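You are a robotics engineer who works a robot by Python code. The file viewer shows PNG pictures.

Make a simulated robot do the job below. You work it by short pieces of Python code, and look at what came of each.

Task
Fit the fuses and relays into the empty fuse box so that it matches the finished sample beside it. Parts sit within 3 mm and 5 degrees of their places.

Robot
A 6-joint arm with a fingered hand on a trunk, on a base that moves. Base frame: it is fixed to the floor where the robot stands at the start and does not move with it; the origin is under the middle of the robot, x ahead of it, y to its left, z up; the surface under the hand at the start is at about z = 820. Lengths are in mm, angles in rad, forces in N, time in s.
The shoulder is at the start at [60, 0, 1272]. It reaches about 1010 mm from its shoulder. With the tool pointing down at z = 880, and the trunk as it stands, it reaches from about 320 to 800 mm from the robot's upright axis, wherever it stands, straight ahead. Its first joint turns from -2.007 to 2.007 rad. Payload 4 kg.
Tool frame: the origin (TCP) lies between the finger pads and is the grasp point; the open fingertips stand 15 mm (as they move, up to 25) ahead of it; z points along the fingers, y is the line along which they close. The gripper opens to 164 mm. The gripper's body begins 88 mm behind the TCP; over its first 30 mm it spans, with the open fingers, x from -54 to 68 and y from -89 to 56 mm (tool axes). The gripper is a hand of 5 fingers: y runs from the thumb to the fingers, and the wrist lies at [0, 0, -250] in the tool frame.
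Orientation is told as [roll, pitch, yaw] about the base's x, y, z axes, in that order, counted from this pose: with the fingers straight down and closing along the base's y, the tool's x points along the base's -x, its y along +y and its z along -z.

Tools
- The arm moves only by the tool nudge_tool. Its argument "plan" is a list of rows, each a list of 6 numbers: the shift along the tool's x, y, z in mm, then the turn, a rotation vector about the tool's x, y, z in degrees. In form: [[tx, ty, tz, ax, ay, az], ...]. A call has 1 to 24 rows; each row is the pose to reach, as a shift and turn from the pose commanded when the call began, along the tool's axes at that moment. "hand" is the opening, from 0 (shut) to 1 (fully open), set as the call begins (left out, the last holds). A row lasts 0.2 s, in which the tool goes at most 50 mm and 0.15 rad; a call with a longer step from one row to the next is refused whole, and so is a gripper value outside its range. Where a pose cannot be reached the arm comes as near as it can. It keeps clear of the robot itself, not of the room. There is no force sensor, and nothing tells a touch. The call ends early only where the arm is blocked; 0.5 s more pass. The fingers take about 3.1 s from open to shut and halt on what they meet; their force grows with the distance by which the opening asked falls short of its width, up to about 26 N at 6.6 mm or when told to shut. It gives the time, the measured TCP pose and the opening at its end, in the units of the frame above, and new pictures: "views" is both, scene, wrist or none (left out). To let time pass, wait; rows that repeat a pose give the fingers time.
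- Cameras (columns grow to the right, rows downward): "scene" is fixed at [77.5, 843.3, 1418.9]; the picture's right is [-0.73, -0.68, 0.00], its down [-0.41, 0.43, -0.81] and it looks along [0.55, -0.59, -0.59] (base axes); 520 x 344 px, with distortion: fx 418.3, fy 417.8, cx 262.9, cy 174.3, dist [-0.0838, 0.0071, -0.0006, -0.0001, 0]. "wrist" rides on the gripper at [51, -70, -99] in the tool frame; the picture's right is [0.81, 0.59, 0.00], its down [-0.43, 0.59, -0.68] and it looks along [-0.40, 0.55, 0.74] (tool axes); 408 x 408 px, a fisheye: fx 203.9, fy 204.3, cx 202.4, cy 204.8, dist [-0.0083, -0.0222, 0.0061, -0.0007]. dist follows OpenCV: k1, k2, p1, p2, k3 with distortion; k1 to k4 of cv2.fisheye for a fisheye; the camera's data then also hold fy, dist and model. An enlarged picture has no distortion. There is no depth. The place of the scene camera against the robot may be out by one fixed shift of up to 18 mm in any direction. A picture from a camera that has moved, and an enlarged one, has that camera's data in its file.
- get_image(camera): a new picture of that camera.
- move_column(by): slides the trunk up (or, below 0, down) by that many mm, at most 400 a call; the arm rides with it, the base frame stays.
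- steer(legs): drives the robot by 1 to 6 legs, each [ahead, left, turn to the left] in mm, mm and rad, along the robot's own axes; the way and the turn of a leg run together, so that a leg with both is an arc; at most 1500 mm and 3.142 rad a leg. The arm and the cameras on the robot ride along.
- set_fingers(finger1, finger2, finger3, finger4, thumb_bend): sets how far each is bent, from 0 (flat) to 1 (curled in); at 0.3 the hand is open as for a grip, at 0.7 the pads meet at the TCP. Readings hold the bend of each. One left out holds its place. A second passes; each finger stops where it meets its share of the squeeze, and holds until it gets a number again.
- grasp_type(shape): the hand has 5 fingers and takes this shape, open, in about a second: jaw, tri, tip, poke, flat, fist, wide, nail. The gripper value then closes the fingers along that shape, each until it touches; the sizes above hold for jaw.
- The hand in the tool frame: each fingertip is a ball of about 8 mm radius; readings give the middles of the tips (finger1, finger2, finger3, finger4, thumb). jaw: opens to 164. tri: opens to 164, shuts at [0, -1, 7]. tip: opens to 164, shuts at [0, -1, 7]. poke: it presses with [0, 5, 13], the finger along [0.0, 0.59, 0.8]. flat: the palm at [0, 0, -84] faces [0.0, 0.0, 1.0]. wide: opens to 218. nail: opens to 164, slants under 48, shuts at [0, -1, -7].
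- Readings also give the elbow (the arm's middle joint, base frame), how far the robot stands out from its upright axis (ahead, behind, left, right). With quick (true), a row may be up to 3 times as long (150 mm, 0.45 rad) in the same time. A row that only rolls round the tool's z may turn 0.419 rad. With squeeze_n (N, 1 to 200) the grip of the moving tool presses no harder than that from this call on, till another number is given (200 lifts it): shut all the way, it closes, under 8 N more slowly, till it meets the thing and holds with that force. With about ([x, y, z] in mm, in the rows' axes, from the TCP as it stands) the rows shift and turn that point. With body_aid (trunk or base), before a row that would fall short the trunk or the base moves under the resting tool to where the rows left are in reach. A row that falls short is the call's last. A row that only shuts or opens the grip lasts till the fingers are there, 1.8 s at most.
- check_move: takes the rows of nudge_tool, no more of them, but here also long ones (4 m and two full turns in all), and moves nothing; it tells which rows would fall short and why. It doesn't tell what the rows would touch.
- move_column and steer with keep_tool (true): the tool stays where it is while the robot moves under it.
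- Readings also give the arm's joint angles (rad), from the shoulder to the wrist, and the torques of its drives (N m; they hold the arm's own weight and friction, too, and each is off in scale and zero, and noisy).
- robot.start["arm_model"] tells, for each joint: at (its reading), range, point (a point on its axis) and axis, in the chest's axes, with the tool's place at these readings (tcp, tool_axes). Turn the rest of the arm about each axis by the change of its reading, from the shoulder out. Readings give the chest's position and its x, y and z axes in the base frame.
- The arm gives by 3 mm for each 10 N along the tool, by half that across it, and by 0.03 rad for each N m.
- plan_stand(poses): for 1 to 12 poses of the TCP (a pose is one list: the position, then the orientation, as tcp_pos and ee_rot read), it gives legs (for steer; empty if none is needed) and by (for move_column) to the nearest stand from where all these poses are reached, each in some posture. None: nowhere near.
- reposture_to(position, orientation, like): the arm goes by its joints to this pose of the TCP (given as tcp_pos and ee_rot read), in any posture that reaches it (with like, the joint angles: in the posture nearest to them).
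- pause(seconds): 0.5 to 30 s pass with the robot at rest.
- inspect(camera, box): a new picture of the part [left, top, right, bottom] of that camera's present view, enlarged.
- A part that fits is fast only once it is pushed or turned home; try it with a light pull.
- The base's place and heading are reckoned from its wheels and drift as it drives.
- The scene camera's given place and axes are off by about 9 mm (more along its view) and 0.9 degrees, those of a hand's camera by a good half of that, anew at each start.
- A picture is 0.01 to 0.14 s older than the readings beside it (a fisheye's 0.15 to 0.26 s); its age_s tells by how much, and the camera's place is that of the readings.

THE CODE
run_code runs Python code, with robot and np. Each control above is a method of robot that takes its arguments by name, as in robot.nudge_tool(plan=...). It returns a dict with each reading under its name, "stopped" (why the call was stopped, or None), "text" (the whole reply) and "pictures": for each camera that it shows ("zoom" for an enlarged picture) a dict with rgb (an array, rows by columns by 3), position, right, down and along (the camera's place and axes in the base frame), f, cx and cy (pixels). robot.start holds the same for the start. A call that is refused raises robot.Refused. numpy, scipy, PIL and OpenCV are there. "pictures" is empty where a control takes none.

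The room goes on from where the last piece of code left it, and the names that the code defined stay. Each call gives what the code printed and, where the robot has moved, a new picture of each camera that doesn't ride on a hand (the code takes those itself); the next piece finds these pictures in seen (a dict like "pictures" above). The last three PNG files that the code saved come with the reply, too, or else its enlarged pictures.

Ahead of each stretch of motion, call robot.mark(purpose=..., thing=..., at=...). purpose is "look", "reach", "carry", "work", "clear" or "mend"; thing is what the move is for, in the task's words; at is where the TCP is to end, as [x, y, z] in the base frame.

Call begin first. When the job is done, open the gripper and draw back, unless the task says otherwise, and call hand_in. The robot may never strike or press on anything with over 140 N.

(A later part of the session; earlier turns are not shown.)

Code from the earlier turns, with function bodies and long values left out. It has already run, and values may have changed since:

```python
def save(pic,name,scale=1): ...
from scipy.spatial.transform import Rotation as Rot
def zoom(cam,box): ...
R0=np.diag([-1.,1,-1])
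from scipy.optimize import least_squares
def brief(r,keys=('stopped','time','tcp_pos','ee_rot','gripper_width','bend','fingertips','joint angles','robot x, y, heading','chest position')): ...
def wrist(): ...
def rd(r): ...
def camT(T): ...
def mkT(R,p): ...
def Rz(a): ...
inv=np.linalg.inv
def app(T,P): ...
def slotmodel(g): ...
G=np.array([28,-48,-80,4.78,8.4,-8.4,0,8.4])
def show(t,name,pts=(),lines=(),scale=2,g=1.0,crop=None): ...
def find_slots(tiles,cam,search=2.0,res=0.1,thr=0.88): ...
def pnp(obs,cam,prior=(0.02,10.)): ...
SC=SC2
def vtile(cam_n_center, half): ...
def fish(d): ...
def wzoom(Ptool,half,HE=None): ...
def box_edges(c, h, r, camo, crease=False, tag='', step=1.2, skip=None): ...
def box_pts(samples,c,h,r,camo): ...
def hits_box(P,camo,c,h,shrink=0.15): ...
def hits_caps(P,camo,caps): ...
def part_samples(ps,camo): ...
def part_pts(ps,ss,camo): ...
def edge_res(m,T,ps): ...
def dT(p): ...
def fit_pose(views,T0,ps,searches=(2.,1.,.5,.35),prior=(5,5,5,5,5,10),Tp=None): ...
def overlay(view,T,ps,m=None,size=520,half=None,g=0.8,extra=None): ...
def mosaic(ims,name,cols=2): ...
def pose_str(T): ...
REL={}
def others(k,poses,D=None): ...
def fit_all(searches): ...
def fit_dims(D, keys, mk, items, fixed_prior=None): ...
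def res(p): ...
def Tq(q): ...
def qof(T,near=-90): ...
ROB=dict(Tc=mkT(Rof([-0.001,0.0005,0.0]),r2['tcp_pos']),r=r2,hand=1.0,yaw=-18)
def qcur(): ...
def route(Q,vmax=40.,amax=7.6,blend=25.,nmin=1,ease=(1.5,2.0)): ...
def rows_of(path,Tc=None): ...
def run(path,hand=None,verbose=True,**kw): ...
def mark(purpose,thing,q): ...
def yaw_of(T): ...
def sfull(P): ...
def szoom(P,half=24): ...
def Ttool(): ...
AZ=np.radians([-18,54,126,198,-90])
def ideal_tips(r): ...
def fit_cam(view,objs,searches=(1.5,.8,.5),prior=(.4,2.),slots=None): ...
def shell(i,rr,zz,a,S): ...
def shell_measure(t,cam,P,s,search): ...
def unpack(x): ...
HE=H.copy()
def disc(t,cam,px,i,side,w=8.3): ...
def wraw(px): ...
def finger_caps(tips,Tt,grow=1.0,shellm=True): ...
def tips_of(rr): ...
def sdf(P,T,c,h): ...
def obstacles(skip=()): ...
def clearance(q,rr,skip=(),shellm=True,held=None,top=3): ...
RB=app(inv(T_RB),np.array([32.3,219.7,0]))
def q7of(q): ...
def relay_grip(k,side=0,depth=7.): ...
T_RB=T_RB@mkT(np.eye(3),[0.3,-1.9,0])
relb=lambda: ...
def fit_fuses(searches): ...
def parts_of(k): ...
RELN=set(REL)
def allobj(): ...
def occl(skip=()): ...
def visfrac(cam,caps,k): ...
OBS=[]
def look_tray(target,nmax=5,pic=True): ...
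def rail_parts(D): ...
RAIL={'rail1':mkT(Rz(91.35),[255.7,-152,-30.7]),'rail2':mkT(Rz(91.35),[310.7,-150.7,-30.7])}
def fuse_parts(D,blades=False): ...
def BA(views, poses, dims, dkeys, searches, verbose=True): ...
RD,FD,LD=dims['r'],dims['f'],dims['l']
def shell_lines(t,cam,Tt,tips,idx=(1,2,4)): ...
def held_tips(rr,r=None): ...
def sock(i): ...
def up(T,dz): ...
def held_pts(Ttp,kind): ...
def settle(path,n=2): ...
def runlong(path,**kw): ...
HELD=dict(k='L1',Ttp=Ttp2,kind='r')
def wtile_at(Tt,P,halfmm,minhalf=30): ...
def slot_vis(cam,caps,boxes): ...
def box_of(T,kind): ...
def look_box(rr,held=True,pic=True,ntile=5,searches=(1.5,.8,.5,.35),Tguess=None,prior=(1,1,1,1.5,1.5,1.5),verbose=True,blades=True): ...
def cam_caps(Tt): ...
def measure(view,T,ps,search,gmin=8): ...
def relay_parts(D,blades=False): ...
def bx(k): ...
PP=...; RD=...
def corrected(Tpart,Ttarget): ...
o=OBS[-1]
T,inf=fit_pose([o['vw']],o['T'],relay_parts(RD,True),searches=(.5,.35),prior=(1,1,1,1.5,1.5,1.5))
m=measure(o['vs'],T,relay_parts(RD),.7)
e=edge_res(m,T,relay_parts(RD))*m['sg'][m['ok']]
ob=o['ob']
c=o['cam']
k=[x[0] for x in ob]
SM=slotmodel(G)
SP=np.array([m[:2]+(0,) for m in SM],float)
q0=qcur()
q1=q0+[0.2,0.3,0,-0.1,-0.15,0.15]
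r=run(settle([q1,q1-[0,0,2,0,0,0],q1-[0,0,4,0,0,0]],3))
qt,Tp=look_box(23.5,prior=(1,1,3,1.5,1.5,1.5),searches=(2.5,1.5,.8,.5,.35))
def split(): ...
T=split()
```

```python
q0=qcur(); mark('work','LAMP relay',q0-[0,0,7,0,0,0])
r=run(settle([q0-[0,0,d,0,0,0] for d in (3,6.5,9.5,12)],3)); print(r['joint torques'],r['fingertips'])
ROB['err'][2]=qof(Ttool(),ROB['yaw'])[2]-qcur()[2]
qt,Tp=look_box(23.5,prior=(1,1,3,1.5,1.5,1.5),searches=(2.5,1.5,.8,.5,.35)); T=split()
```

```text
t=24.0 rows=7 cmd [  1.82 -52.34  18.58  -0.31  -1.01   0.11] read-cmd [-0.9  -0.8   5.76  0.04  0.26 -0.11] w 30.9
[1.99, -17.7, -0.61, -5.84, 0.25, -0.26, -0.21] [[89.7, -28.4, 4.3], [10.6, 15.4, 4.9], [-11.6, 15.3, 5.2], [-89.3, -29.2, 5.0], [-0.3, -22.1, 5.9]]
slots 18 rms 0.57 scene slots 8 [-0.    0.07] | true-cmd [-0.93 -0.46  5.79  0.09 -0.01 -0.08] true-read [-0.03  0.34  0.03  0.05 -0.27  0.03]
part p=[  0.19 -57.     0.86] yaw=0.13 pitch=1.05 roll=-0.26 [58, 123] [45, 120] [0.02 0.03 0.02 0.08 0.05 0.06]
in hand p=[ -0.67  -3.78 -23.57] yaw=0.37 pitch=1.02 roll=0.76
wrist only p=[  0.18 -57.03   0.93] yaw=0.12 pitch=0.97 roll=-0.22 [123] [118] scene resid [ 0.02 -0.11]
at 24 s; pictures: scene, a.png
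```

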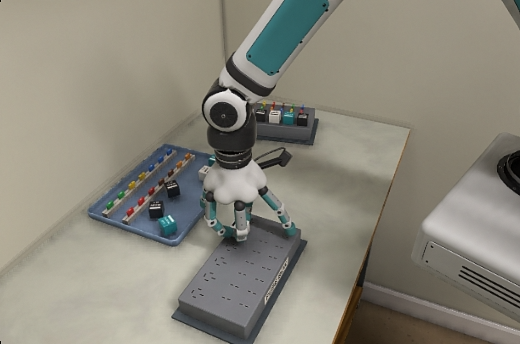

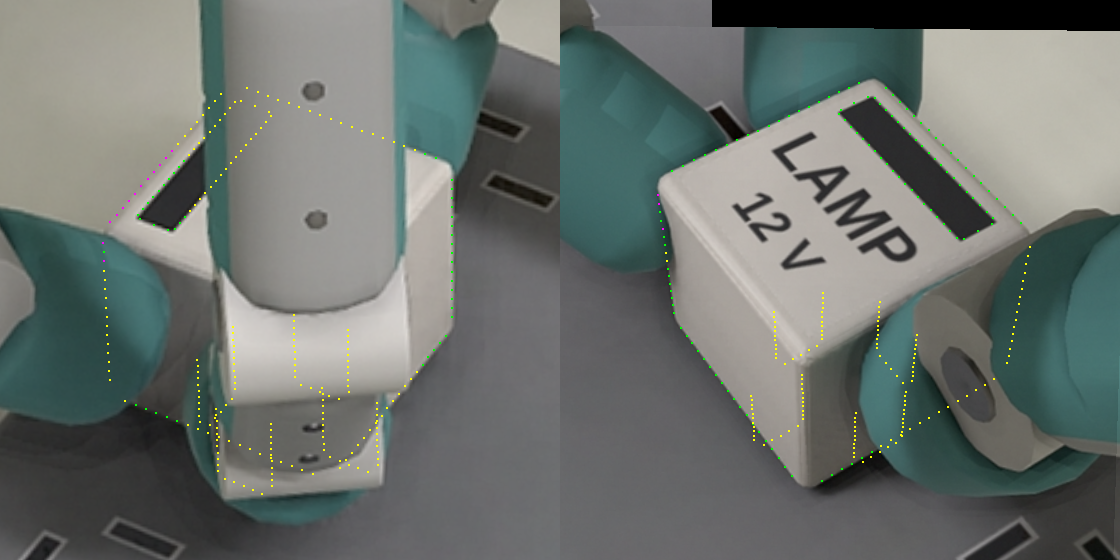

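```python
q0=qcur()
r=run(settle([q0-[.2,0,1.5,0,0,.1],q0-[.4,0,3,0,0,.2]],3)); print(r['joint torques'],r['fingertips'])
ROB['err'][2]=qof(Ttool(),ROB['yaw'])[2]-qcur()[2]
qt,Tp=look_box(23.5,prior=(1,1,3,1.5,1.5,1.5),searches=(2.5,1.5,.8,.5,.35)); T=split()
```

```text
t=25.2 rows=5 cmd [  1.42 -52.34  15.58  -0.31  -1.01  -0.09] read-cmd [-0.85 -0.27  5.66  0.21  0.03  0.03] w 31.1
[1.8, -15.92, -0.54, -4.29, 0.29, -0.25, -0.2] [[89.7, -28.4, 4.3], [10.6, 15.4, 4.9], [-11.6, 15.3, 5.2], [-89.3, -29.2, 5.0], [-0.3, -22.1, 5.9]]
slots 16 rms 0.58 scene slots 9 [-0.    0.06] | true-cmd [-1.01 -0.4   7.42  0.09 -0.12  0.01] true-read [-0.16 -0.13  1.76 -0.13 -0.16 -0.02]
part p=[  0.06 -57.02  -0.29] yaw=0.02 pitch=-0.07 roll=-0.05 [55, 123] [44, 119] [0.02 0.03 0.02 0.09 0.05 0.06]
in hand p=[ -0.36  -3.82 -23.37] yaw=0.24 pitch=0.02 roll=1.09
wrist only p=[  0.06 -57.05  -0.22] yaw=0.02 pitch=-0.15 roll=0.02 [123] [118] scene resid [ 0.02 -0.1 ]
at 25 s; pictures: scene, a.png
```

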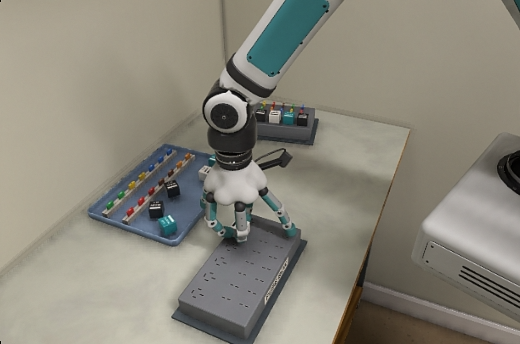

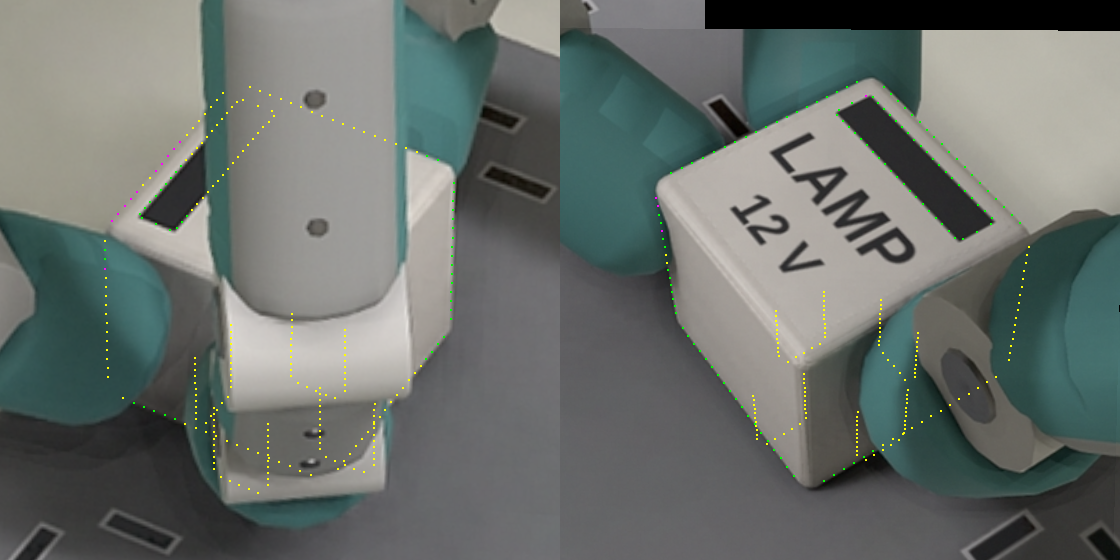

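```python
DONE={'L1':4}; REL['L1']=up(sock(4),-0.25)
def tips_of(rr,ub=0.):
    t=np.array([[rr*np.cos(a),rr*np.sin(a),7] for a in AZ]); ru=np.interp(ub,[0,.15,.3],[119,108,90]); zu=np.interp(ub,[0,.15,.3],[-10.5,-2,7])
    for i in(0,3): t[i]=[ru*np.cos(AZ[i]),ru*np.sin(AZ[i]),zu]
    return t
def clearance(q,rr,skip=(),shellm=True,held=None,top=3,ub=0.):
    Tt=Tq(q); P=[];Rr=[]
    for A,B,r_ in finger_caps(tips_of(rr,ub),Tt,0,shellm):
        for s in np.linspace(0,1,8): P.append(A+s*(B-A)); Rr.append(r_)
    if held is not None:
        for p in app(Tt,held): P.append(p); Rr.append(0)
    P=np.array(P); Rr=np.array(Rr)
    return sorted([(round(float((sdf(P,*v)-Rr).min()),1),k) for k,v in obstacles(skip).items()])[:top]
def relay_grip(k,side=0,depth=7.):
    T=REL[k]; psi=yaw_of(T)-90+side; h=np.degrees(np.arctan2(T[1,3]-RB[1],T[0,3]-RB[0])); psi+=360*np.round((h-90-psi)/360)
    p=T[:3,3]+Rz(psi)@np.array([0,2.6,0]); p[2]=T[2,3]+25.0-depth+7
    return np.r_[p,psi,0,0]
q0=qcur(); mark('clear','LAMP relay',q0+[0,0,35,0,0,0])
r=run([q0+[0,0,d,0,0,0] for d in (3,6,6.3,6.3)],hand=(27.5-8)/82); brief(r,('gripper_width','fingertips','bend'))
for k in ('L2','F1'):
    for side in(0,90,180,-90):
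        q=relay_grip(k,side); print(k,side,'psi %.0f q7 %.0f'%(q[3],q7of(q)),clearance(q,27.5,(k,)),clearance(q,24,(k,),ub=.27))
```

```text
t=26.5 rows=4 cmd [  1.42 -52.34  21.88  -0.31  -1.01  -0.09] read-cmd [-1.24 -0.14 -1.04  0.1   0.15  0.09] w 40.4
gripper_width : 40.4
fingertips : [[89.7, -28.4, 4.3], [14.5, 17.4, 5.5], [-14.0, 17.7, 4.9], [-89.3, -29.2, 5.0], [-0.1, -26.0, 5.1]]
bend : [0.27, 0.63, 0.63, 0.27, 0.6]
L2 0 psi -273 q7 178 [(7.1, 'M1'), (13.1, 'rimA'), (19.2, 'F1')] [(-10.9, 'M1'), (9.5, 'rimC'), (13.7, 'F1')]
L2 90 psi -183 q7 88 [(-6.5, 'F1'), (19.4, 'table'), (20.0, 'rimA')] [(-5.3, 'F1'), (-0.2, 'brown1'), (10.6, 'rail1')]
L2 180 psi -93 q7 -2 [(8.8, 'F1'), (14.2, 'rimA'), (19.4, 'table')] [(8.9, 'F1'), (9.5, 'rimC'), (13.1, 'rimA')]
L2 -90 psi -3 q7 -92 [(-4.2, 'F1'), (19.4, 'table'), (21.2, 'M1')] [(-1.8, 'F1'), (2.5, 'orange1'), (3.5, 'orange2')]
F1 0 psi -0 q7 -99 [(-4.7, 'L2'), (7.7, 'rimC'), (19.4, 'table')] [(-3.8, 'L2'), (9.3, 'rimC'), (12.4, 'rail1')]
F1 90 psi -270 q7 171 [(3.3, 'M1'), (10.7, 'L2'), (13.5, 'rimC')] [(10.8, 'L2'), (14.9, 'rimC'), (15.9, 'M1')]
F1 180 psi -180 q7 81 [(-4.4, 'L2'), (7.0, 'rimC'), (19.4, 'table')] [(-2.0, 'L2'), (2.8, 'orange2'), (7.9, 'orange1')]
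F1 -90 psi -90 q7 -9 [(12.3, 'rimC'), (17.6, 'rimA'), (17.8, 'L2')] [(13.0, 'L2'), (13.8, 'rimC'), (19.3, 'table')]
at 26 s; pictures: scene
```

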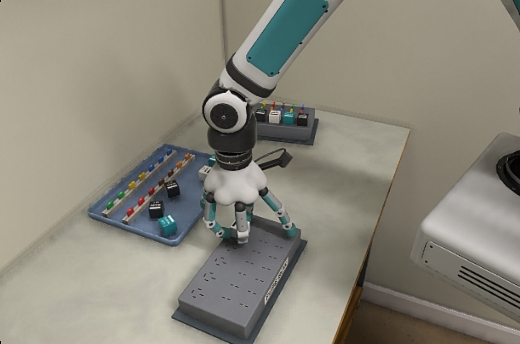

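```python
save(wrist(),'a.png',2); t=wzoom([0,0,15],45,HE); show(t,'b.png',g=.8)
```

```text
at 26 s; pictures: a.png, b.png
```

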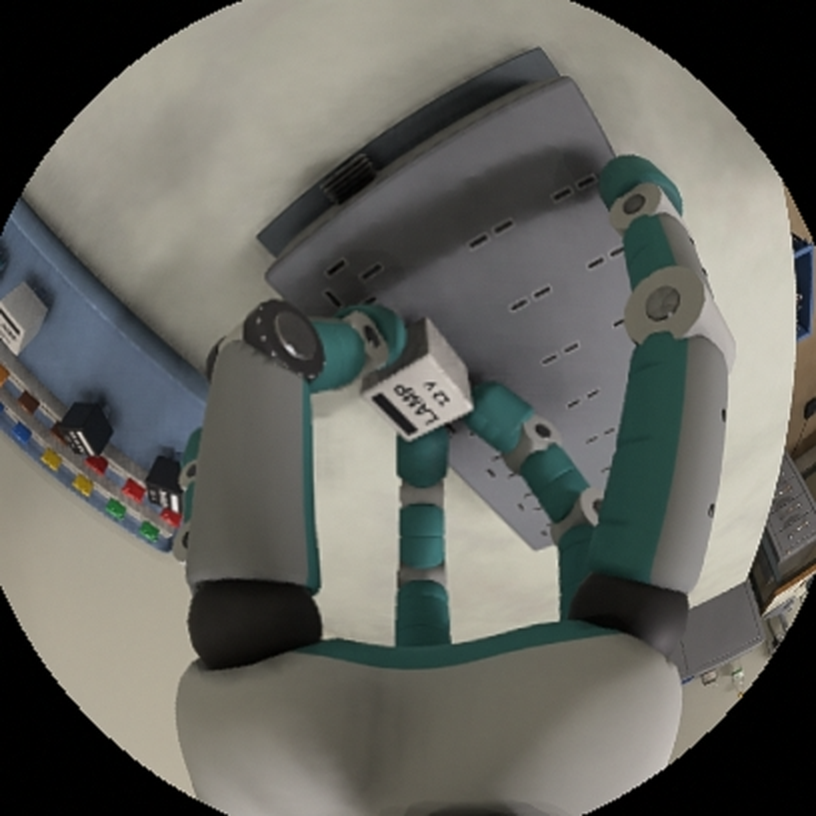

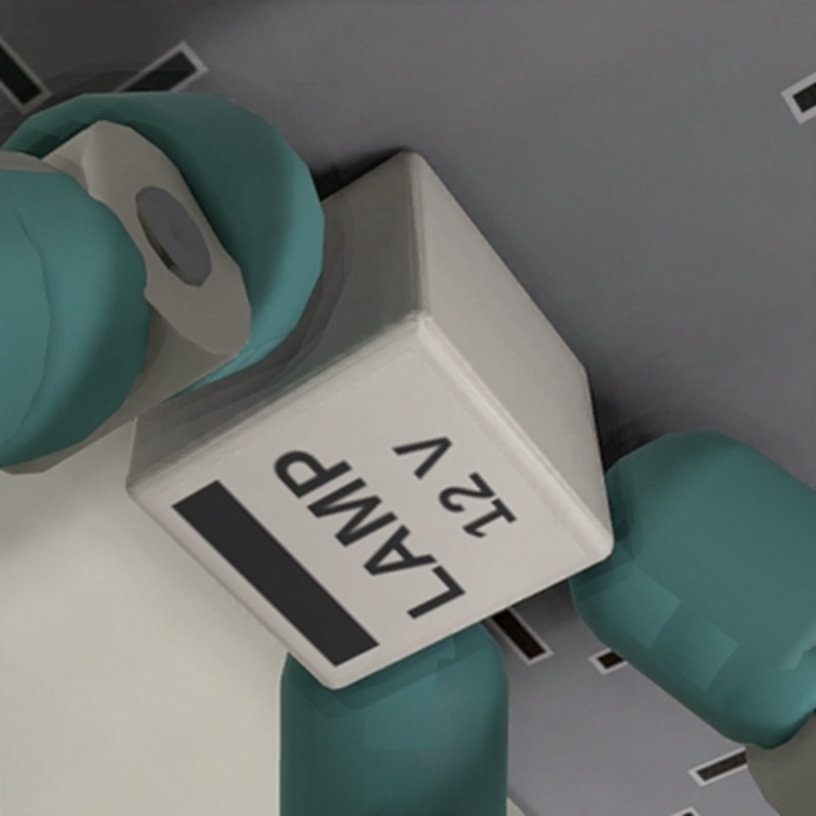

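```python
ERRT=np.array([-0.8,-1.3,0.5,0,-0.04,0.38])
q0=qcur(); qg=relay_grip('L2',180,6.5); qh=qg+[0,0,24,0,0,0]-ERRT
a=q0+[0,0,36,0,0,0]; b=np.r_[qh[:2],qh[2]+22,qh[3:]]+[0,0,0,2,0,0]
path=settle(route([q0,a,b,qh],vmax=36,amax=8.2,blend=[8,16],ease=(2.5,2.5)),3); print(len(path),[clearance(q,27.5,ub=.27,top=1)[0] for q in path])
mark('reach','LAMP relay',qg)
r=run(path); brief(r,('gripper_width','fingertips','bend'))
REL_ALL=REL
qt,T2=look_tray('L2')
```

```text
18 [(1.3, 'L1'), (12.8, 'L1'), (14.4, 'L1'), (13.3, 'L1'), (23.3, 'L1'), (22.1, 'L1'), (17.5, 'L1'), (17.9, 'L1'), (25.8, 'L1'), (43.2, 'L2'), (34.1, 'L2'), (31.2, 'L2'), (29.6, 'L2'), (17.6, 'L2'), (11.5, 'L2'), (11.5, 'L2'), (11.5, 'L2'), (11.5, 'L2')]
t=30.2 rows=18 cmd [ 1.7589e+02 -2.1563e+02  1.7580e+01 -9.2920e+01  4.0000e-02 -3.8000e-01] read-cmd [-1.35 -1.05  0.89 -0.11 -0.01  0.03] w 39.8
gripper_width : 39.8
fingertips : [[113.2, -35.5, -11.0], [16.0, 21.8, 6.9], [-16.0, 22.1, 6.1], [-110.9, -36.1, -10.0], [0.4, -28.0, 5.9]]
bend : [0.0, 0.61, 0.61, 0.0, 0.6]
used ['M1', 'F1', 'brown2', 'blue1', 'brown1'] [110, 96, 73, 86, 47] [127, 99, 75, 91, 52]
true-cmd [-0.94 -0.9   1.33 -0.1  -0.13  0.18] true-read [ 0.41  0.15  0.44  0.01 -0.12  0.15]
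L2 moved [-0.09  0.1   0.27] p=[ 172.4  -216.7   -31.14] yaw=177.01 pitch=-0.04 roll=0.04 [137, 102] [136, 102]
at 30 s; pictures: scene, a.png
```

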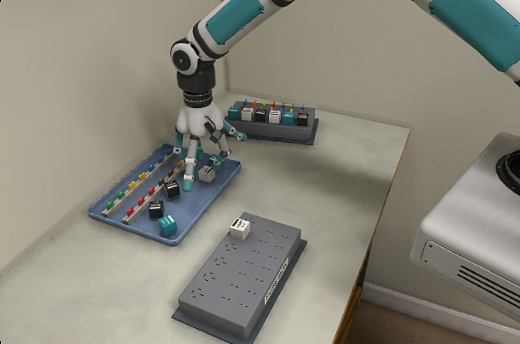

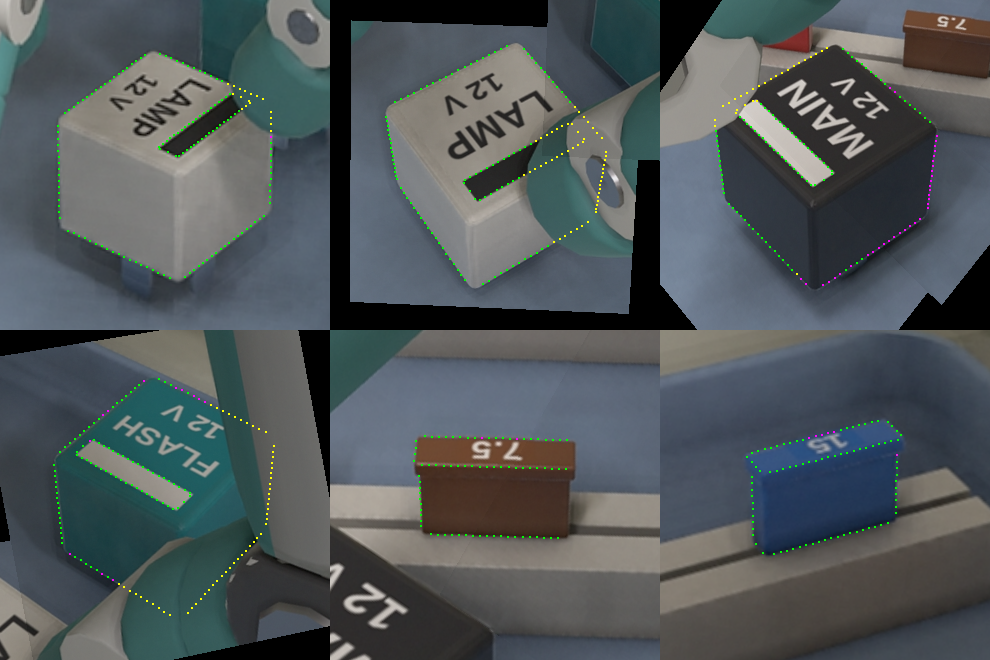

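```python
err=qt-qcur(); qc=qg-err
mark('reach','LAMP relay',qg)
r=run(route([qcur(),qc],vmax=12,ease=(1,2)))
r=robot.set_fingers(finger1=0,finger2=0.8,finger3=0.8,finger4=0,thumb_bend=0.8); ROB['r']=rd(r); brief(r,('time','gripper_width','fingertips','bend','shape'))
def inhand(Tg,kind,rr,pic=True):
    tw_=wzoom([0,0,15 if kind=='r' else 9],45 if kind=='r' else 30,HE)
    vw=dict(cam=camT(HE),tiles=[tw_],fmax=1224,caps=finger_caps(held_tips(rr,ROB['r']),np.eye(4),0.7))
    ps=relay_parts(RD) if kind=='r' else fuse_parts(FD)
    T,inf=fit_pose([vw],Tg,ps,searches=(2.5,1.5,.8,.5),prior=(2,2,2,3,3,3)); print('in hand',pose_str(mkT(R0,[0,0,0])@T),inf['n'],inf['inl'],inf['sd'])
    if pic: mosaic([overlay(vw,T,ps,inf['ms'][0],size=520)],'a.png',1)
    return T
Ttp=inhand(up(np.eye(4),-1.5)@inv(Tq(qg))@REL['L2'],'r',22)
```

```text
t=31.3 rows=4 cmd [ 1.7603e+02 -2.1603e+02 -7.2400e+00 -9.2820e+01  1.3000e-01 -1.8000e-01] read-cmd [-0.67 -1.02  0.01 -0.09 -0.1  -0.18] w 39.8
time : 32.3
gripper_width : 101.1
fingertips : [[113.2, -35.5, -11.0], [12.0, 18.1, 6.7], [-11.5, 17.9, 6.4], [-118.8, -38.0, -16.4], [0.5, -20.5, 10.2]]
bend : [0.0, 0.63, 0.64, 0.0, 0.67]
shape : fingers
in hand p=[  0.48  -0.3  -24.72] yaw=-90.00 pitch=4.86 roll=0.27 [113] [110] [0.05 0.02 0.06 0.06 0.05 0.05]
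at 32 s; pictures: scene, a.png
```

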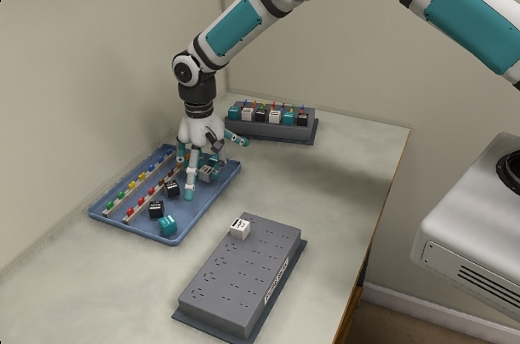

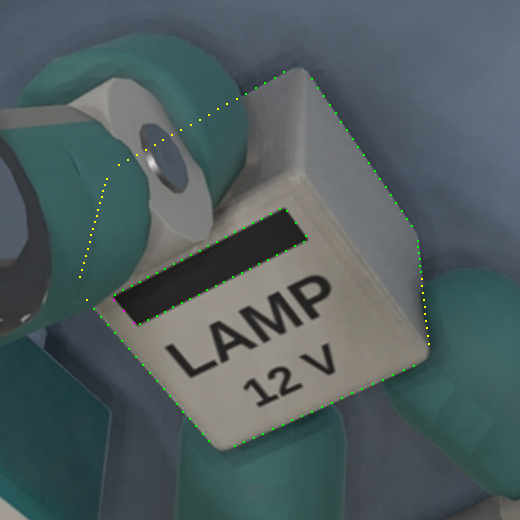

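```python
print('thumb disc now'); t=wzoom([0,-30,-10],40,HE); show(t,'b.png',g=.8); tdisc=t
mark('mend','LAMP relay',qg)
r=run([qcur()],hand=0.0); brief(r,('time','gripper_width','fingertips','bend','shape'))
Ttp=inhand(Ttp,'r',22)
```

```text
thumb disc now
t=33.2 rows=1 cmd [ 1.7603e+02 -2.1603e+02 -7.2400e+00 -9.2820e+01  1.3000e-01 -1.8000e-01] read-cmd [-0.76 -0.99  1.31 -0.09 -0.1  -0.18] w 20.5
time : 33.2
gripper_width : 20.5
fingertips : [[102.8, -32.7, -1.6], [11.7, 20.1, 6.6], [-11.1, 19.6, 5.8], [-105.3, -33.9, -4.2], [-0.6, -18.0, 8.0]]
bend : [0.15, 0.63, 0.63, 0.13, 0.67]
shape : tri
in hand p=[  0.39   1.25 -24.11] yaw=-89.85 pitch=3.24 roll=0.12 [105] [102] [0.05 0.02 0.06 0.06 0.06 0.05]
at 33 s; pictures: scene, b.png, a.png
```

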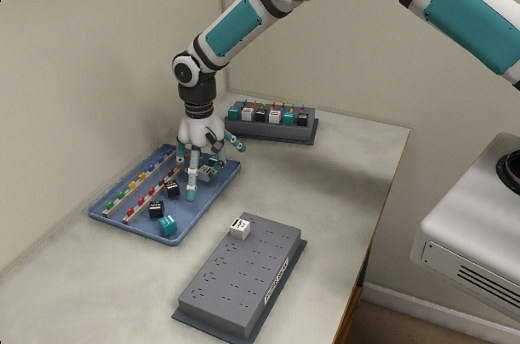

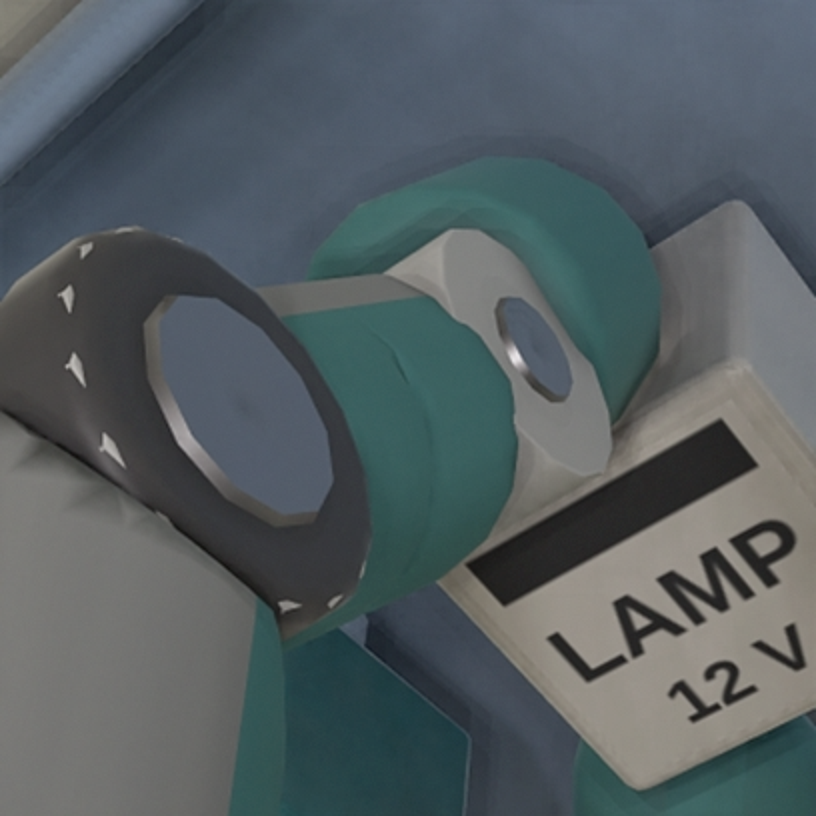

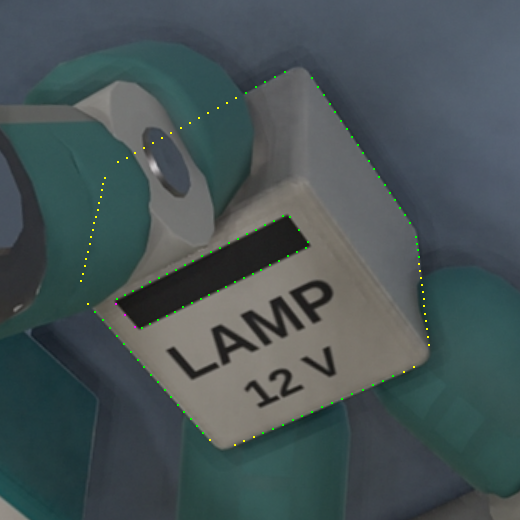

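```python
r=robot.pause(seconds=0.6); ROB['r']=rd(r); brief(r,('time','gripper_width','fingertips','bend','shape'))
Ttp=inhand(Ttp,'r',22,pic=False)
r=robot.set_fingers(finger1=0,finger4=0); ROB['r']=rd(r); brief(r,('time','gripper_width','fingertips','bend','shape'))
Ttp=inhand(Ttp,'r',22)
```

```text
time : 33.8
gripper_width : 20.5
fingertips : [[96.2, -30.7, 1.8], [11.7, 20.1, 6.6], [-11.1, 19.6, 5.8], [-94.5, -30.2, 2.1], [-0.6, -18.0, 8.0]]
bend : [0.2, 0.63, 0.63, 0.21, 0.67]
shape : tri
in hand p=[  0.39   1.19 -24.13] yaw=-89.87 pitch=3.31 roll=0.15 [107] [104] [0.05 0.02 0.06 0.06 0.06 0.05]
time : 34.7
gripper_width : 96.3
fingertips : [[108.9, -34.8, -7.8], [11.4, 18.7, 5.8], [-12.3, 19.2, 6.5], [-109.4, -34.9, -9.0], [-0.2, -17.5, 8.6]]
bend : [0.1, 0.63, 0.63, 0.09, 0.67]
shape : fingers
in hand p=[  0.51   1.11 -24.07] yaw=-90.22 pitch=3.89 roll=0.20 [108] [105] [0.05 0.02 0.06 0.06 0.06 0.05]
at 35 s; pictures: scene, a.png
```

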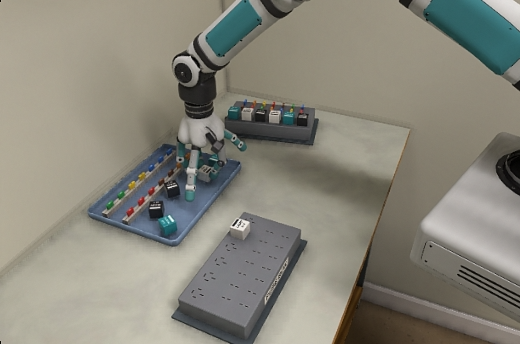

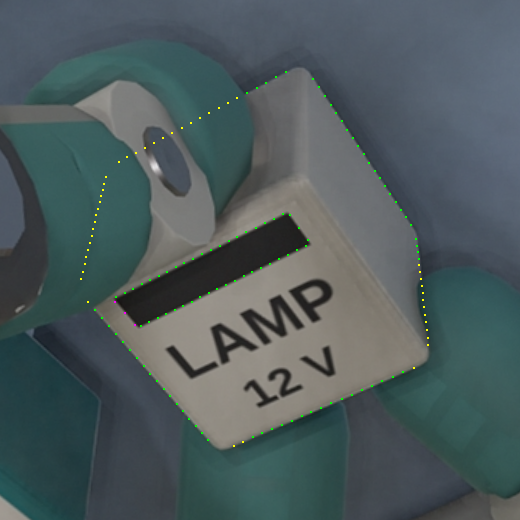

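```python
ERRB=np.array([-1.3,-0.8,0.8,0,-0.06,0.25])
def run2(path,**kw):
    path=np.array(path)
    if len(path)<=24: return run(path,**kw)
    k=len(path)-24; run(path[:max(k,4)],**kw); return run(path[max(k,4):])
HELD=dict(k='L2',Ttp=Ttp,kind='r'); del REL['L2']
q0=qcur(); qh=qof(up(sock(2),13.8)@inv(Ttp),90)-ERRB; print(np.round(qh,2),q7of(qh))
a0=q0+[0,0,22,3,0,0]; a=q0+[-12,16,62,42,0,0]; b=np.r_[qh[:2],qh[2]+22,qh[3:]]-[0,0,0,6,0,0]
p1=route([q0,a0,a],vmax=25,amax=8.3,blend=8,ease=(1.5,1)); p2=settle(route([a,b,qh],vmax=30,amax=8.3,blend=14,ease=(1,2.5)),3)
print(len(p1),len(p2),[clearance(q,25,held=held_pts(Ttp,'r'),top=1,ub=.1)[0] for q in np.vstack([p1,p2])])
print(robot.check_move(plan=rows_of([a,(a+b)/2,b,qh]))['text'])
```

```text
[ 0.77 19.38 37.09 90.23 -0.14 -4.14] -161.67481653990393
7 22 [(7.8, 'table'), (21.7, 'F1'), (28.2, 'F1'), (33.2, 'F1'), (39.6, 'F1'), (46.9, 'F1'), (50.8, 'F1'), (54.6, 'rimA'), (51.4, 'rimA'), (49.4, 'rimA'), (48.8, 'rimA'), (49.1, 'rimA'), (50.4, 'rimA'), (51.6, 'rimA'), (48.0, 'L1'), (37.9, 'L1'), (29.2, 'L1'), (21.7, 'L1'), (16.2, 'L1'), (14.2, 'L1'), (17.7, 'L1'), (23.3, 'box'), (23.6, 'box'), (20.6, 'box'), (7.9, 'box'), (2.0, 'box'), (2.0, 'box'), (2.0, 'box'), (2.0, 'box')]
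would fall short: row 4 (row 4: joint 6 at its end (1 is at the shoulder); short by 2.0 mm and 0.506 rad; another posture of the arm reaches the last pose; with body_aid the robot looks for a place from which the rows are in reach)
fingertips at the last pose, as now bent (base frame): [[539.0, 450.0, 916.0], [458.0, 527.0, 897.0], [451.0, 548.0, 897.0], [471.0, 657.0, 914.0], [490.0, 549.0, 896.0]]
at 35 s; pictures: scene
```

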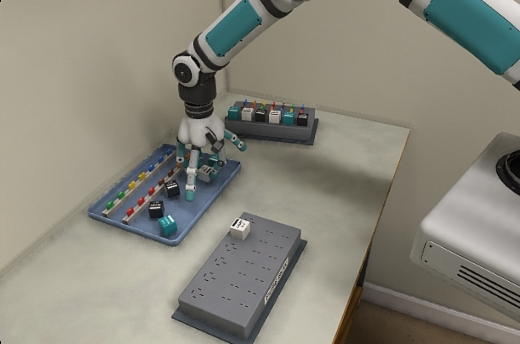

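```python
def rows_of(path,Tc=None):
    Tc=ROB['Tc'] if Tc is None else Tc; rows=[]; prev=np.zeros(3)
    for q in path:
        D=inv(Tc)@T_RB@Tq(q); rv=Rot.from_matrix(D[:3,:3]).as_rotvec(degrees=True); n=np.linalg.norm(rv)
        if n>90:
            alt=rv/n*(n-360)
            if np.linalg.norm(alt-prev)<np.linalg.norm(rv-prev): rv=alt
        prev=rv; rows.append([float(x) for x in np.r_[D[:3,3],rv]])
    return rows
print(robot.check_move(plan=rows_of([a,(a+b)/2,b,qh,qh-[0,0,20,0,0,0]]))['text'])
```

```text
every row is in reach
fingertips at the last pose, as now bent (base frame): [[539.0, 450.0, 896.0], [458.0, 527.0, 877.0], [451.0, 548.0, 877.0], [471.0, 657.0, 894.0], [490.0, 549.0, 876.0]]
at 35 s; pictures: scene
```

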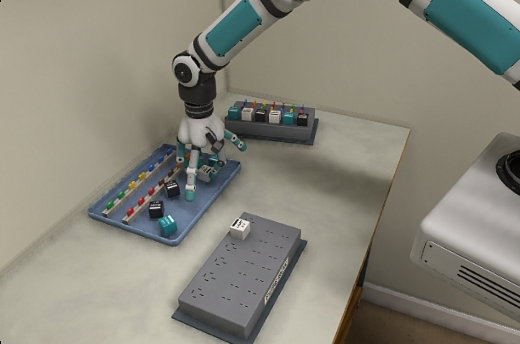

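```python
mark('carry','LAMP relay',qh-[0,0,14,0,0,0])
run(p1); r=run(settle(p2,1)); brief(r,('gripper_width','fingertips','bend'))
ROB['err']=qof(Ttool(),ROB['yaw'])-qcur()
qt,Tp=look_box(24); T=split()
```

```text
t=36.6 rows=7 cmd [ 1.6403e+02 -2.0003e+02  5.4760e+01 -5.0820e+01  1.3000e-01 -1.8000e-01] read-cmd [-1.58 -0.42 -0.69 -0.04  0.15  0.18] w 99.2
t=41.2 rows=23 cmd [ 0.77 19.38 37.09 90.23 -0.14 -4.14] read-cmd [-0.73 -1.28 -0.06 -0.07  0.03  0.24] w 99.2
gripper_width : 99.2
fingertips : [[111.0, -35.6, -10.4], [11.4, 18.7, 5.8], [-10.8, 19.0, 6.8], [-111.0, -36.0, -10.2], [-0.2, -17.5, 8.6]]
bend : [0.05, 0.63, 0.63, 0.03, 0.67]
slots 18 rms 0.55 scene slots 3 [ 0.05 -0.04] | true-cmd [-1.79 -0.4   0.93 -0.17 -0.    0.08] true-read [-1.07  0.88  1.   -0.09 -0.03 -0.16]
part p=[-0.73 19.42 13.8 ] yaw=0.18 pitch=0.22 roll=0.09 [112, 117] [98, 105] [0.03 0.02 0.01 0.05 0.06 0.04]
in hand p=[  0.51   1.42 -24.18] yaw=-89.87 pitch=4.27 roll=0.25
wrist only p=[-0.73 19.38 13.86] yaw=0.16 pitch=0.29 roll=0.10 [117] [105] scene resid [ 0.08 -0.17]
at 41 s; pictures: scene, a.png
```

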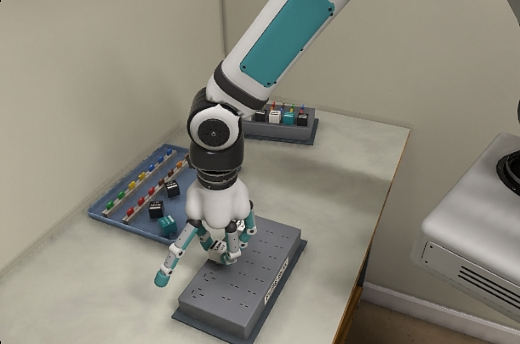

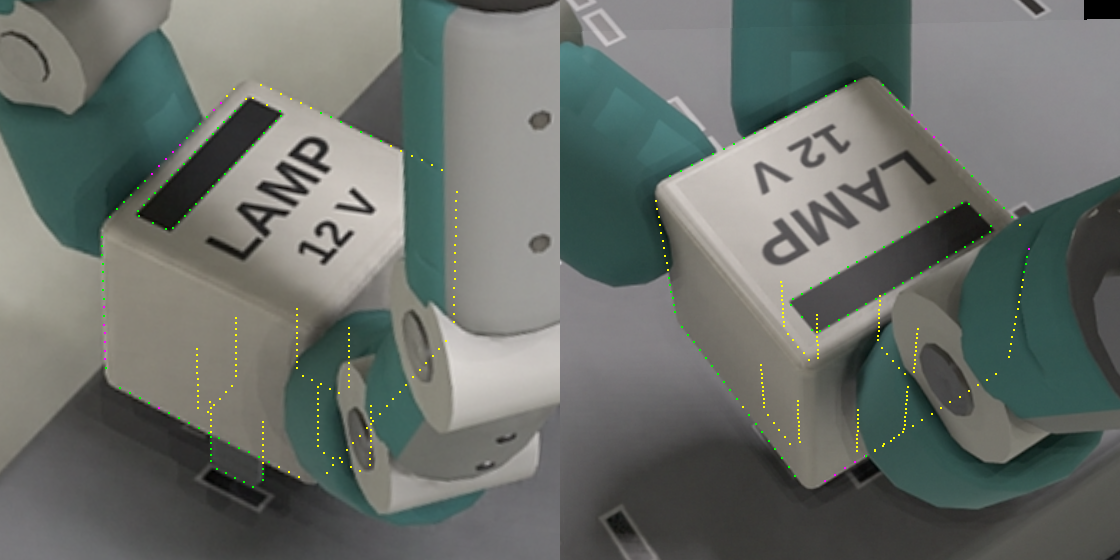

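```python
def tip_xy(T,L): return app(T,[0,0,-L])
def enter(Tp,Tt,qt,z_in,rr,L,pic=False):
    # lateral correction first, then down into the slots
    HELD['Ttp']=inv(Tq(qt))@Tp; z0=Tp[2,3]; zc=max(L+1.2,z0-1.0)
    q1=corrected(Tp,up(Tt,zc)); d=zc-z_in
    r=run(settle([q1,q1-[0,0,d*.2,0,0,0],q1-[0,0,d*.6,0,0,0],q1-[0,0,d,0,0,0]],3))
    return look_box(rr,prior=(1,1,3,1.5,1.5,1.5),searches=(2.5,1.5,.8,.5,.35),pic=pic)
def push(Tp,Tt,extra,rr,defl,pic=True,lat=.6):
    q0=qcur(); q1=q0.copy(); q1[:2]+=lat*(Tt[:2,3]-app(Tp,[0,0,15 if HELD['kind']=='r' else 9])[:2]); d=Tp[2,3]+0.25+extra-defl
    mark('work',HELD['name'],q0-[0,0,Tp[2,3],0,0,0]); n=max(2,int(np.ceil(d/3.2)))
    r=run(settle([q1-[0,0,d*(i+1)/n,0,0,0] for i in range(n)],3))
    ROB['err'][2]+=extra-defl
    return look_box(rr,prior=(1,1,3,1.5,1.5,1.5),searches=(2.5,1.5,.8,.5,.35),pic=pic)
HELD['name']='LAMP relay'; e0=ROB['err'][2]
qt,Tp=enter(Tp,sock(2),qt,7.3,24,11)
if Tp[2,3]<9.8 and np.linalg.norm(Tp[:2,3]-sock(2)[:2,3])<.7:
    qt,Tp=push(Tp,sock(2),8.0,24,ROB['err'][2]-e0); T=split()
```

```text
t=42.7 rows=7 cmd [ 1.42 18.99 30.6  90.05 -0.24 -4.36] read-cmd [-1.46 -0.54  2.13  0.1   0.13  0.46] w 99.2
slots 17 rms 0.53 scene slots 6 [0.08 0.07] | true-cmd [-1.81 -0.54  2.18  0.    0.1   0.36] true-read [-0.35 -0.    0.05 -0.1  -0.03 -0.1 ]
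part p=[-0.05 18.98  8.57] yaw=0.13 pitch=0.16 roll=0.32 [100, 116] [87, 106] [0.02 0.01 0.01 0.06 0.06 0.04]
in hand p=[  0.6    1.34 -24.17] yaw=-89.92 pitch=4.16 roll=0.47
t=44.4 rows=8 cmd [ 1.42 19.05 15.02 90.05 -0.24 -4.36] read-cmd [-2.09 -1.56  7.2   0.12 -0.32 -0.06] w 99.2
slots 15 rms 0.73 scene slots 7 [0.05 0.03] | true-cmd [-1.96 -0.4   7.85  0.04 -0.25 -0.19] true-read [ 0.13  1.16  0.65 -0.09  0.07 -0.13]
part p=[-0.06 19.01 -0.31] yaw=0.09 pitch=0.14 roll=0.06 [80, 118] [73, 107] [0.02 0.01 0.01 0.05 0.05 0.04]
in hand p=[  0.56   1.35 -23.15] yaw=-89.98 pitch=4.68 roll=0.56
wrist only p=[-0.25 19.06 -0.49] yaw=0.15 pitch=0.31 roll=-0.02 [118] [107] scene resid [0.15 0.15]
at 44 s; pictures: scene, a.png
```

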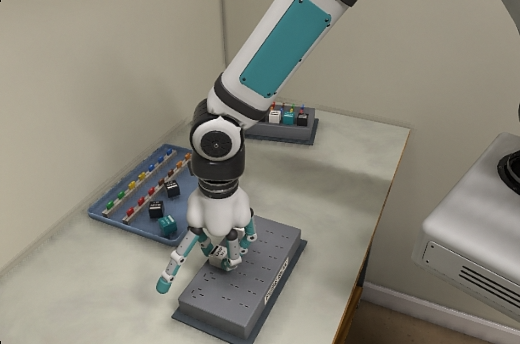

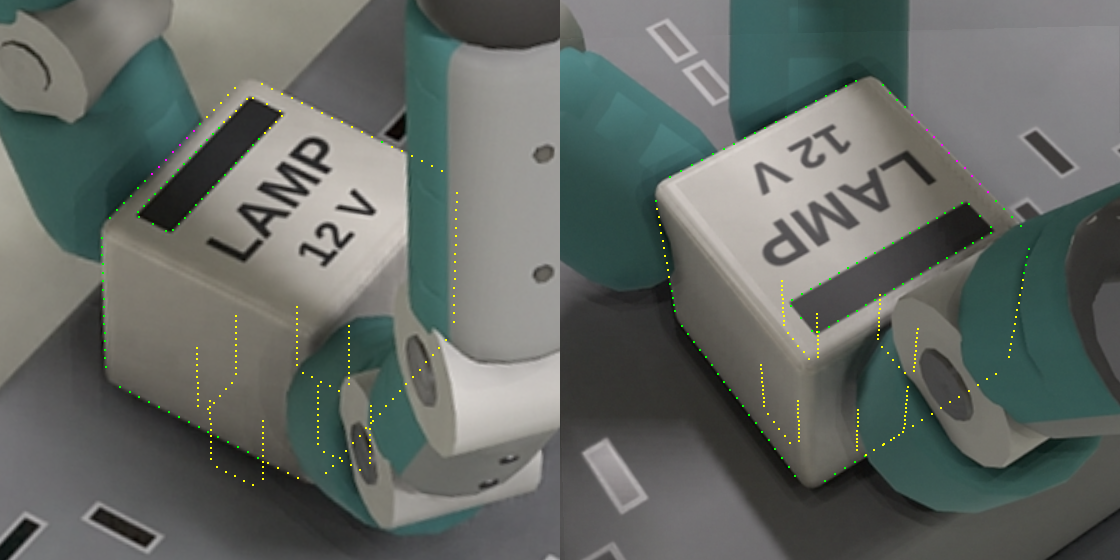

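```python
DONE['L2']=2; REL['L2']=up(sock(2),-0.25)
def release(defl,rr_open,name,dwell=2):
    q0=qcur(); mark('clear',name,q0+[0,0,35,0,0,0])
    r=run([q0+[0,0,d,0,0,0] for d in [defl*.5,defl-.5]+[defl-.3]*dwell],hand=(rr_open-8)/82); brief(r,('fingertips','bend')); return r
r=release(ROB['err'][2]-e0,30,'LAMP relay')
for k in ('F1','M1','M2','F2'):
    for side in(0,180):
        q=relay_grip(k,side); print(k,side,'psi %.0f q7 %.0f'%(q[3],q7of(q)),clearance(q,27.5,(k,)),clearance(q,24,(k,),ub=.15),clearance(q,24,(k,),ub=.27))
```

```text
t=45.7 rows=4 cmd [ 1.42 19.05 21.64 90.05 -0.24 -4.36] read-cmd [-2.12 -1.97  0.39  0.06 -0.16  0.11] w 51.4
fingertips : [[110.0, -35.9, -9.6], [20.1, 28.5, 5.5], [-19.2, 27.3, 6.4], [-112.9, -36.8, -11.2], [0.6, -31.9, 6.0]]
bend : [0.08, 0.57, 0.58, 0.0, 0.58]
F1 0 psi -0 q7 -99 [(7.7, 'rimC'), (19.4, 'table'), (26.2, 'rimA')] [(9.3, 'rimC'), (19.3, 'table'), (24.6, 'rail1')] [(9.3, 'rimC'), (12.4, 'rail1'), (13.2, 'orange1')]
F1 180 psi -180 q7 81 [(7.0, 'rimC'), (19.4, 'table'), (21.4, 'blue2')] [(8.3, 'rimC'), (16.4, 'orange2'), (19.3, 'table')] [(2.8, 'orange2'), (7.9, 'orange1'), (8.3, 'rimC')]
M1 0 psi 52 q7 -140 [(1.9, 'M2'), (5.5, 'F1'), (8.0, 'brown2')] [(4.5, 'M2'), (6.9, 'green1'), (8.8, 'F1')] [(4.5, 'M2'), (8.1, 'green1'), (10.3, 'brown2')]
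M1 180 psi -128 q7 39 [(-0.9, 'brown2'), (6.4, 'rail1'), (6.5, 'red1')] [(1.0, 'brown2'), (6.3, 'red3'), (6.9, 'rail1')] [(-0.8, 'red3'), (1.0, 'brown2'), (6.9, 'rail1')]
M2 0 psi 30 q7 -113 [(-7.9, 'F2'), (14.2, 'M1'), (15.9, 'green2')] [(-6.3, 'F2'), (6.3, 'green2'), (15.9, 'M1')] [(-6.3, 'F2'), (4.6, 'green2'), (11.4, 'rail2')]
M2 180 psi -150 q7 67 [(4.1, 'F2'), (5.2, 'M1'), (7.7, 'red2')] [(5.9, 'F2'), (6.5, 'M1'), (9.3, 'red2')] [(5.9, 'F2'), (6.5, 'M1'), (9.3, 'red2')]
F2 0 psi -210 q7 130 [(5.5, 'rimA'), (7.2, 'rimD'), (18.3, 'red2')] [(6.0, 'rimA'), (8.0, 'red2'), (8.4, 'rimD')] [(3.8, 'red3'), (4.9, 'red2'), (6.0, 'rimA')]
F2 180 psi -30 q7 -50 [(5.4, 'rimD'), (6.5, 'M1'), (7.4, 'box')] [(2.7, 'M1'), (5.3, 'rimD'), (14.3, 'rimA')] [(4.5, 'M1'), (5.3, 'rimD'), (14.3, 'rimA')]
at 46 s; pictures: scene
```

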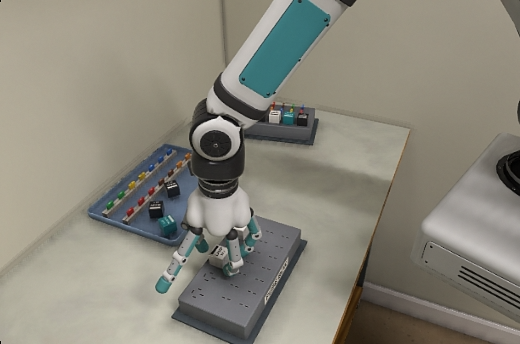

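```python
def goto_hover(qg,err,rr,hover=24,rise=36,hand=None,name='',lift_b=22,nset=3,vmax=36):
    q0=qcur(); qh=qg+[0,0,hover,0,0,0]-err
    a=q0+[0,0,rise,0,0,0]; b=np.r_[qh[:2],qh[2]+lift_b,qh[3:]]
    path=settle(route([q0,a,b,qh],vmax=vmax,amax=8.3,blend=[8,16],ease=(2.5,2.5)),nset); cl=[clearance(q,rr,top=1)[0] for q in path]; print(len(path),sorted(cl[1:])[:3])
    assert min(c[0] for c in cl[1:])>2.5
    mark('reach',name,qg); return run2(path,hand=hand)
qg=relay_grip('F1',0,6.5)
r=goto_hover(qg,np.array([-0.9,-1.0,1.0,0,-0.1,0.25]),30,name='FLASH relay'); brief(r,('gripper_width','fingertips','bend'))
def look_tray(target,nmax=5,pic=True):
    r=ROB['r']; Tt=Ttool(); cam=camT(Tt@HE); tips=ideal_tips(r); caps=finger_caps(tips,Tt)
    sc=sorted([(-(lambda f,d:f*(1.5 if k in RELN else 1)/d if f>0.45 and d<300 else 0)(*visfrac(cam,caps,k)),k) for k in allobj() if k!=target])
    use=[k for s,k in sc if s<0][:nmax]; tiles=[]
    for k in use+[target]:
        T=allobj()[k]; c=app(T,[0,0,12 if k in RELN else 6]); D=np.linalg.norm(c-cam.o)
        tiles.append(wzoom(app(inv(Tt),c),max(30,204*(25 if k in RELN else 14)/D),HE))
    tiles.append(zoom('wrist',[120,90,320,290]))
    T=allobj()[target]; st_=[szoom(app(T,[0,0,12 if target in RELN else 6]),24)]
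    vw=dict(cam=cam,tiles=tiles,fmax=1224,caps=caps); vs=dict(cam=SC,tiles=st_,caps=caps+cam_caps(Tt),boxes=occl((target,)))
    # the target first in the scene picture alone, to catch a shift
    Ts,inf=fit_pose([vs],T,parts_of(target),searches=(1.2,.6),prior=(2,2,.02,.3,.3,2)); fr=inf['inl'][0]/max(1,inf['n'][0])
    same=np.linalg.norm(Ts[:3,3]-T[:3,3])<.6 and fr>.6
    objs=[(allobj()[k],parts_of(k)) for k in use+([target] if same else [])]+[(RAIL[k],rail_parts(LD)) for k in RAIL]
    c2=fit_cam2(dict(vw),objs,searches=(2.5,1.2,.6),prior=(.2,1.3))
    Tn=c2.T()@inv(HE); caps=finger_caps(tips,Tn); vw.update(cam=c2,caps=caps,boxes=occl((target,))); vs['caps']=caps+cam_caps(Tn)
    T2,inf=fit_pose([vs,vw],T,parts_of(target),searches=(1.5,.8,.5),prior=(2,2,.3,.3,.3,2))
    q=qof(Tn,ROB['yaw']); ROB['err']=q-qcur(); print('used',use,'same' if same else 'CHECK',round(fr,2),LASTFIT['s'])
    print('true-cmd',np.round(q-qcur(),2),'true-read',np.round(q-qof(Tt,ROB['yaw']),2)); print(target,'moved',np.round(T2[:3,3]-T[:3,3],2),pose_str(T2),inf['n'],inf['inl'])
    OBS.append(dict(kind='tray',cam=c2,r=r,Tc=ROB['Tc'].copy(),vw=vw,vs=vs,use=use,target=target,poses=dict(allobj()),same=same,inf=inf))
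    if pic: mosaic([overlay(vs,T2,parts_of(target),inf['ms'][0],size=400),overlay(vw,T2,parts_of(target),inf['ms'][1],size=400)],'a.png',2)
    return q,T2
LASTFIT={}
def fit_cam2(view,objs,searches,prior):
    cam0=view['cam']; cam=cam0; allb=[(T,box_of(T,'r' if k in RELN else 'f')) for k,T in allobj().items()]
    for s in searches:
        ob=[o for o in objs if s<1.5 or o[1][0]['tag']!='rail'] if sum(o[1][0]['tag']!='rail' for o in objs)>=2 else objs
        ms=[measure(dict(view,cam=cam,boxes=[b for T2,b in allb if T2 is not T]),T,ps,s if ps[0]['tag']!='rail' else min(s,1.)) for T,ps in ob]
        def f(p):
            c=camT(cam.T()@dT(p)); E=inv(cam0.T())@c.T(); e=np.concatenate([edge_res(dict(m,cam=c),T,ps) for m,(T,ps) in zip(ms,ob)]); k=2+4*s
            Et=inv(cam0.T()@inv(HE))@c.T()@inv(HE)
            return np.r_[np.sign(e)*k*np.sqrt(np.log1p((e/k)**2))/2.5,Et[:3,3]/prior[1],Rot.from_matrix(Et[:3,:3]).as_rotvec(degrees=True)/prior[0]]
        so=least_squares(f,np.zeros(6),x_scale=0.1); cam=camT(cam.T()@dT(so.x))
    LASTFIT['s']=['%d/%d'%((abs(edge_res(dict(m,cam=cam),T,ps))<2.5).sum(),m['ok'].sum()) for m,(T,ps) in zip(ms,ob)]
    return cam
qt,T2=look_tray('F1')
```

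```text
18 [(9.4, 'L1'), (9.8, 'L2'), (11.1, 'L1')]
t=49.6 rows=18 cmd [ 1.7904e+02 -2.6551e+02  1.7090e+01 -4.1000e-01  1.0000e-01 -2.5000e-01] read-cmd [-0.72 -0.44  0.39  0.21 -0.05  0.24] w 45.6
gripper_width : 45.6
fingertips : [[111.9, -37.0, -10.6], [17.3, 24.9, 6.5], [-18.0, 25.2, 5.7], [-110.6, -35.8, -9.8], [0.3, -29.6, 6.4]]
bend : [0.0, 0.59, 0.59, 0.0, 0.59]
used ['M1', 'orange2', 'brown1'] same 0.85 ['135/153', '80/91', '69/72', '117/126', '102/102', '68/69']
true-cmd [-1.12 -0.72  1.25  0.03 -0.19  0.27] true-read [-0.4  -0.29  0.86 -0.17 -0.14  0.03]
F1 moved [ 0.   -0.13  0.03] p=[ 178.13 -269.24  -31.38] yaw=89.47 pitch=0.36 roll=-0.11 [95, 126] [77, 125]
at 50 s; pictures: scene, a.png
```

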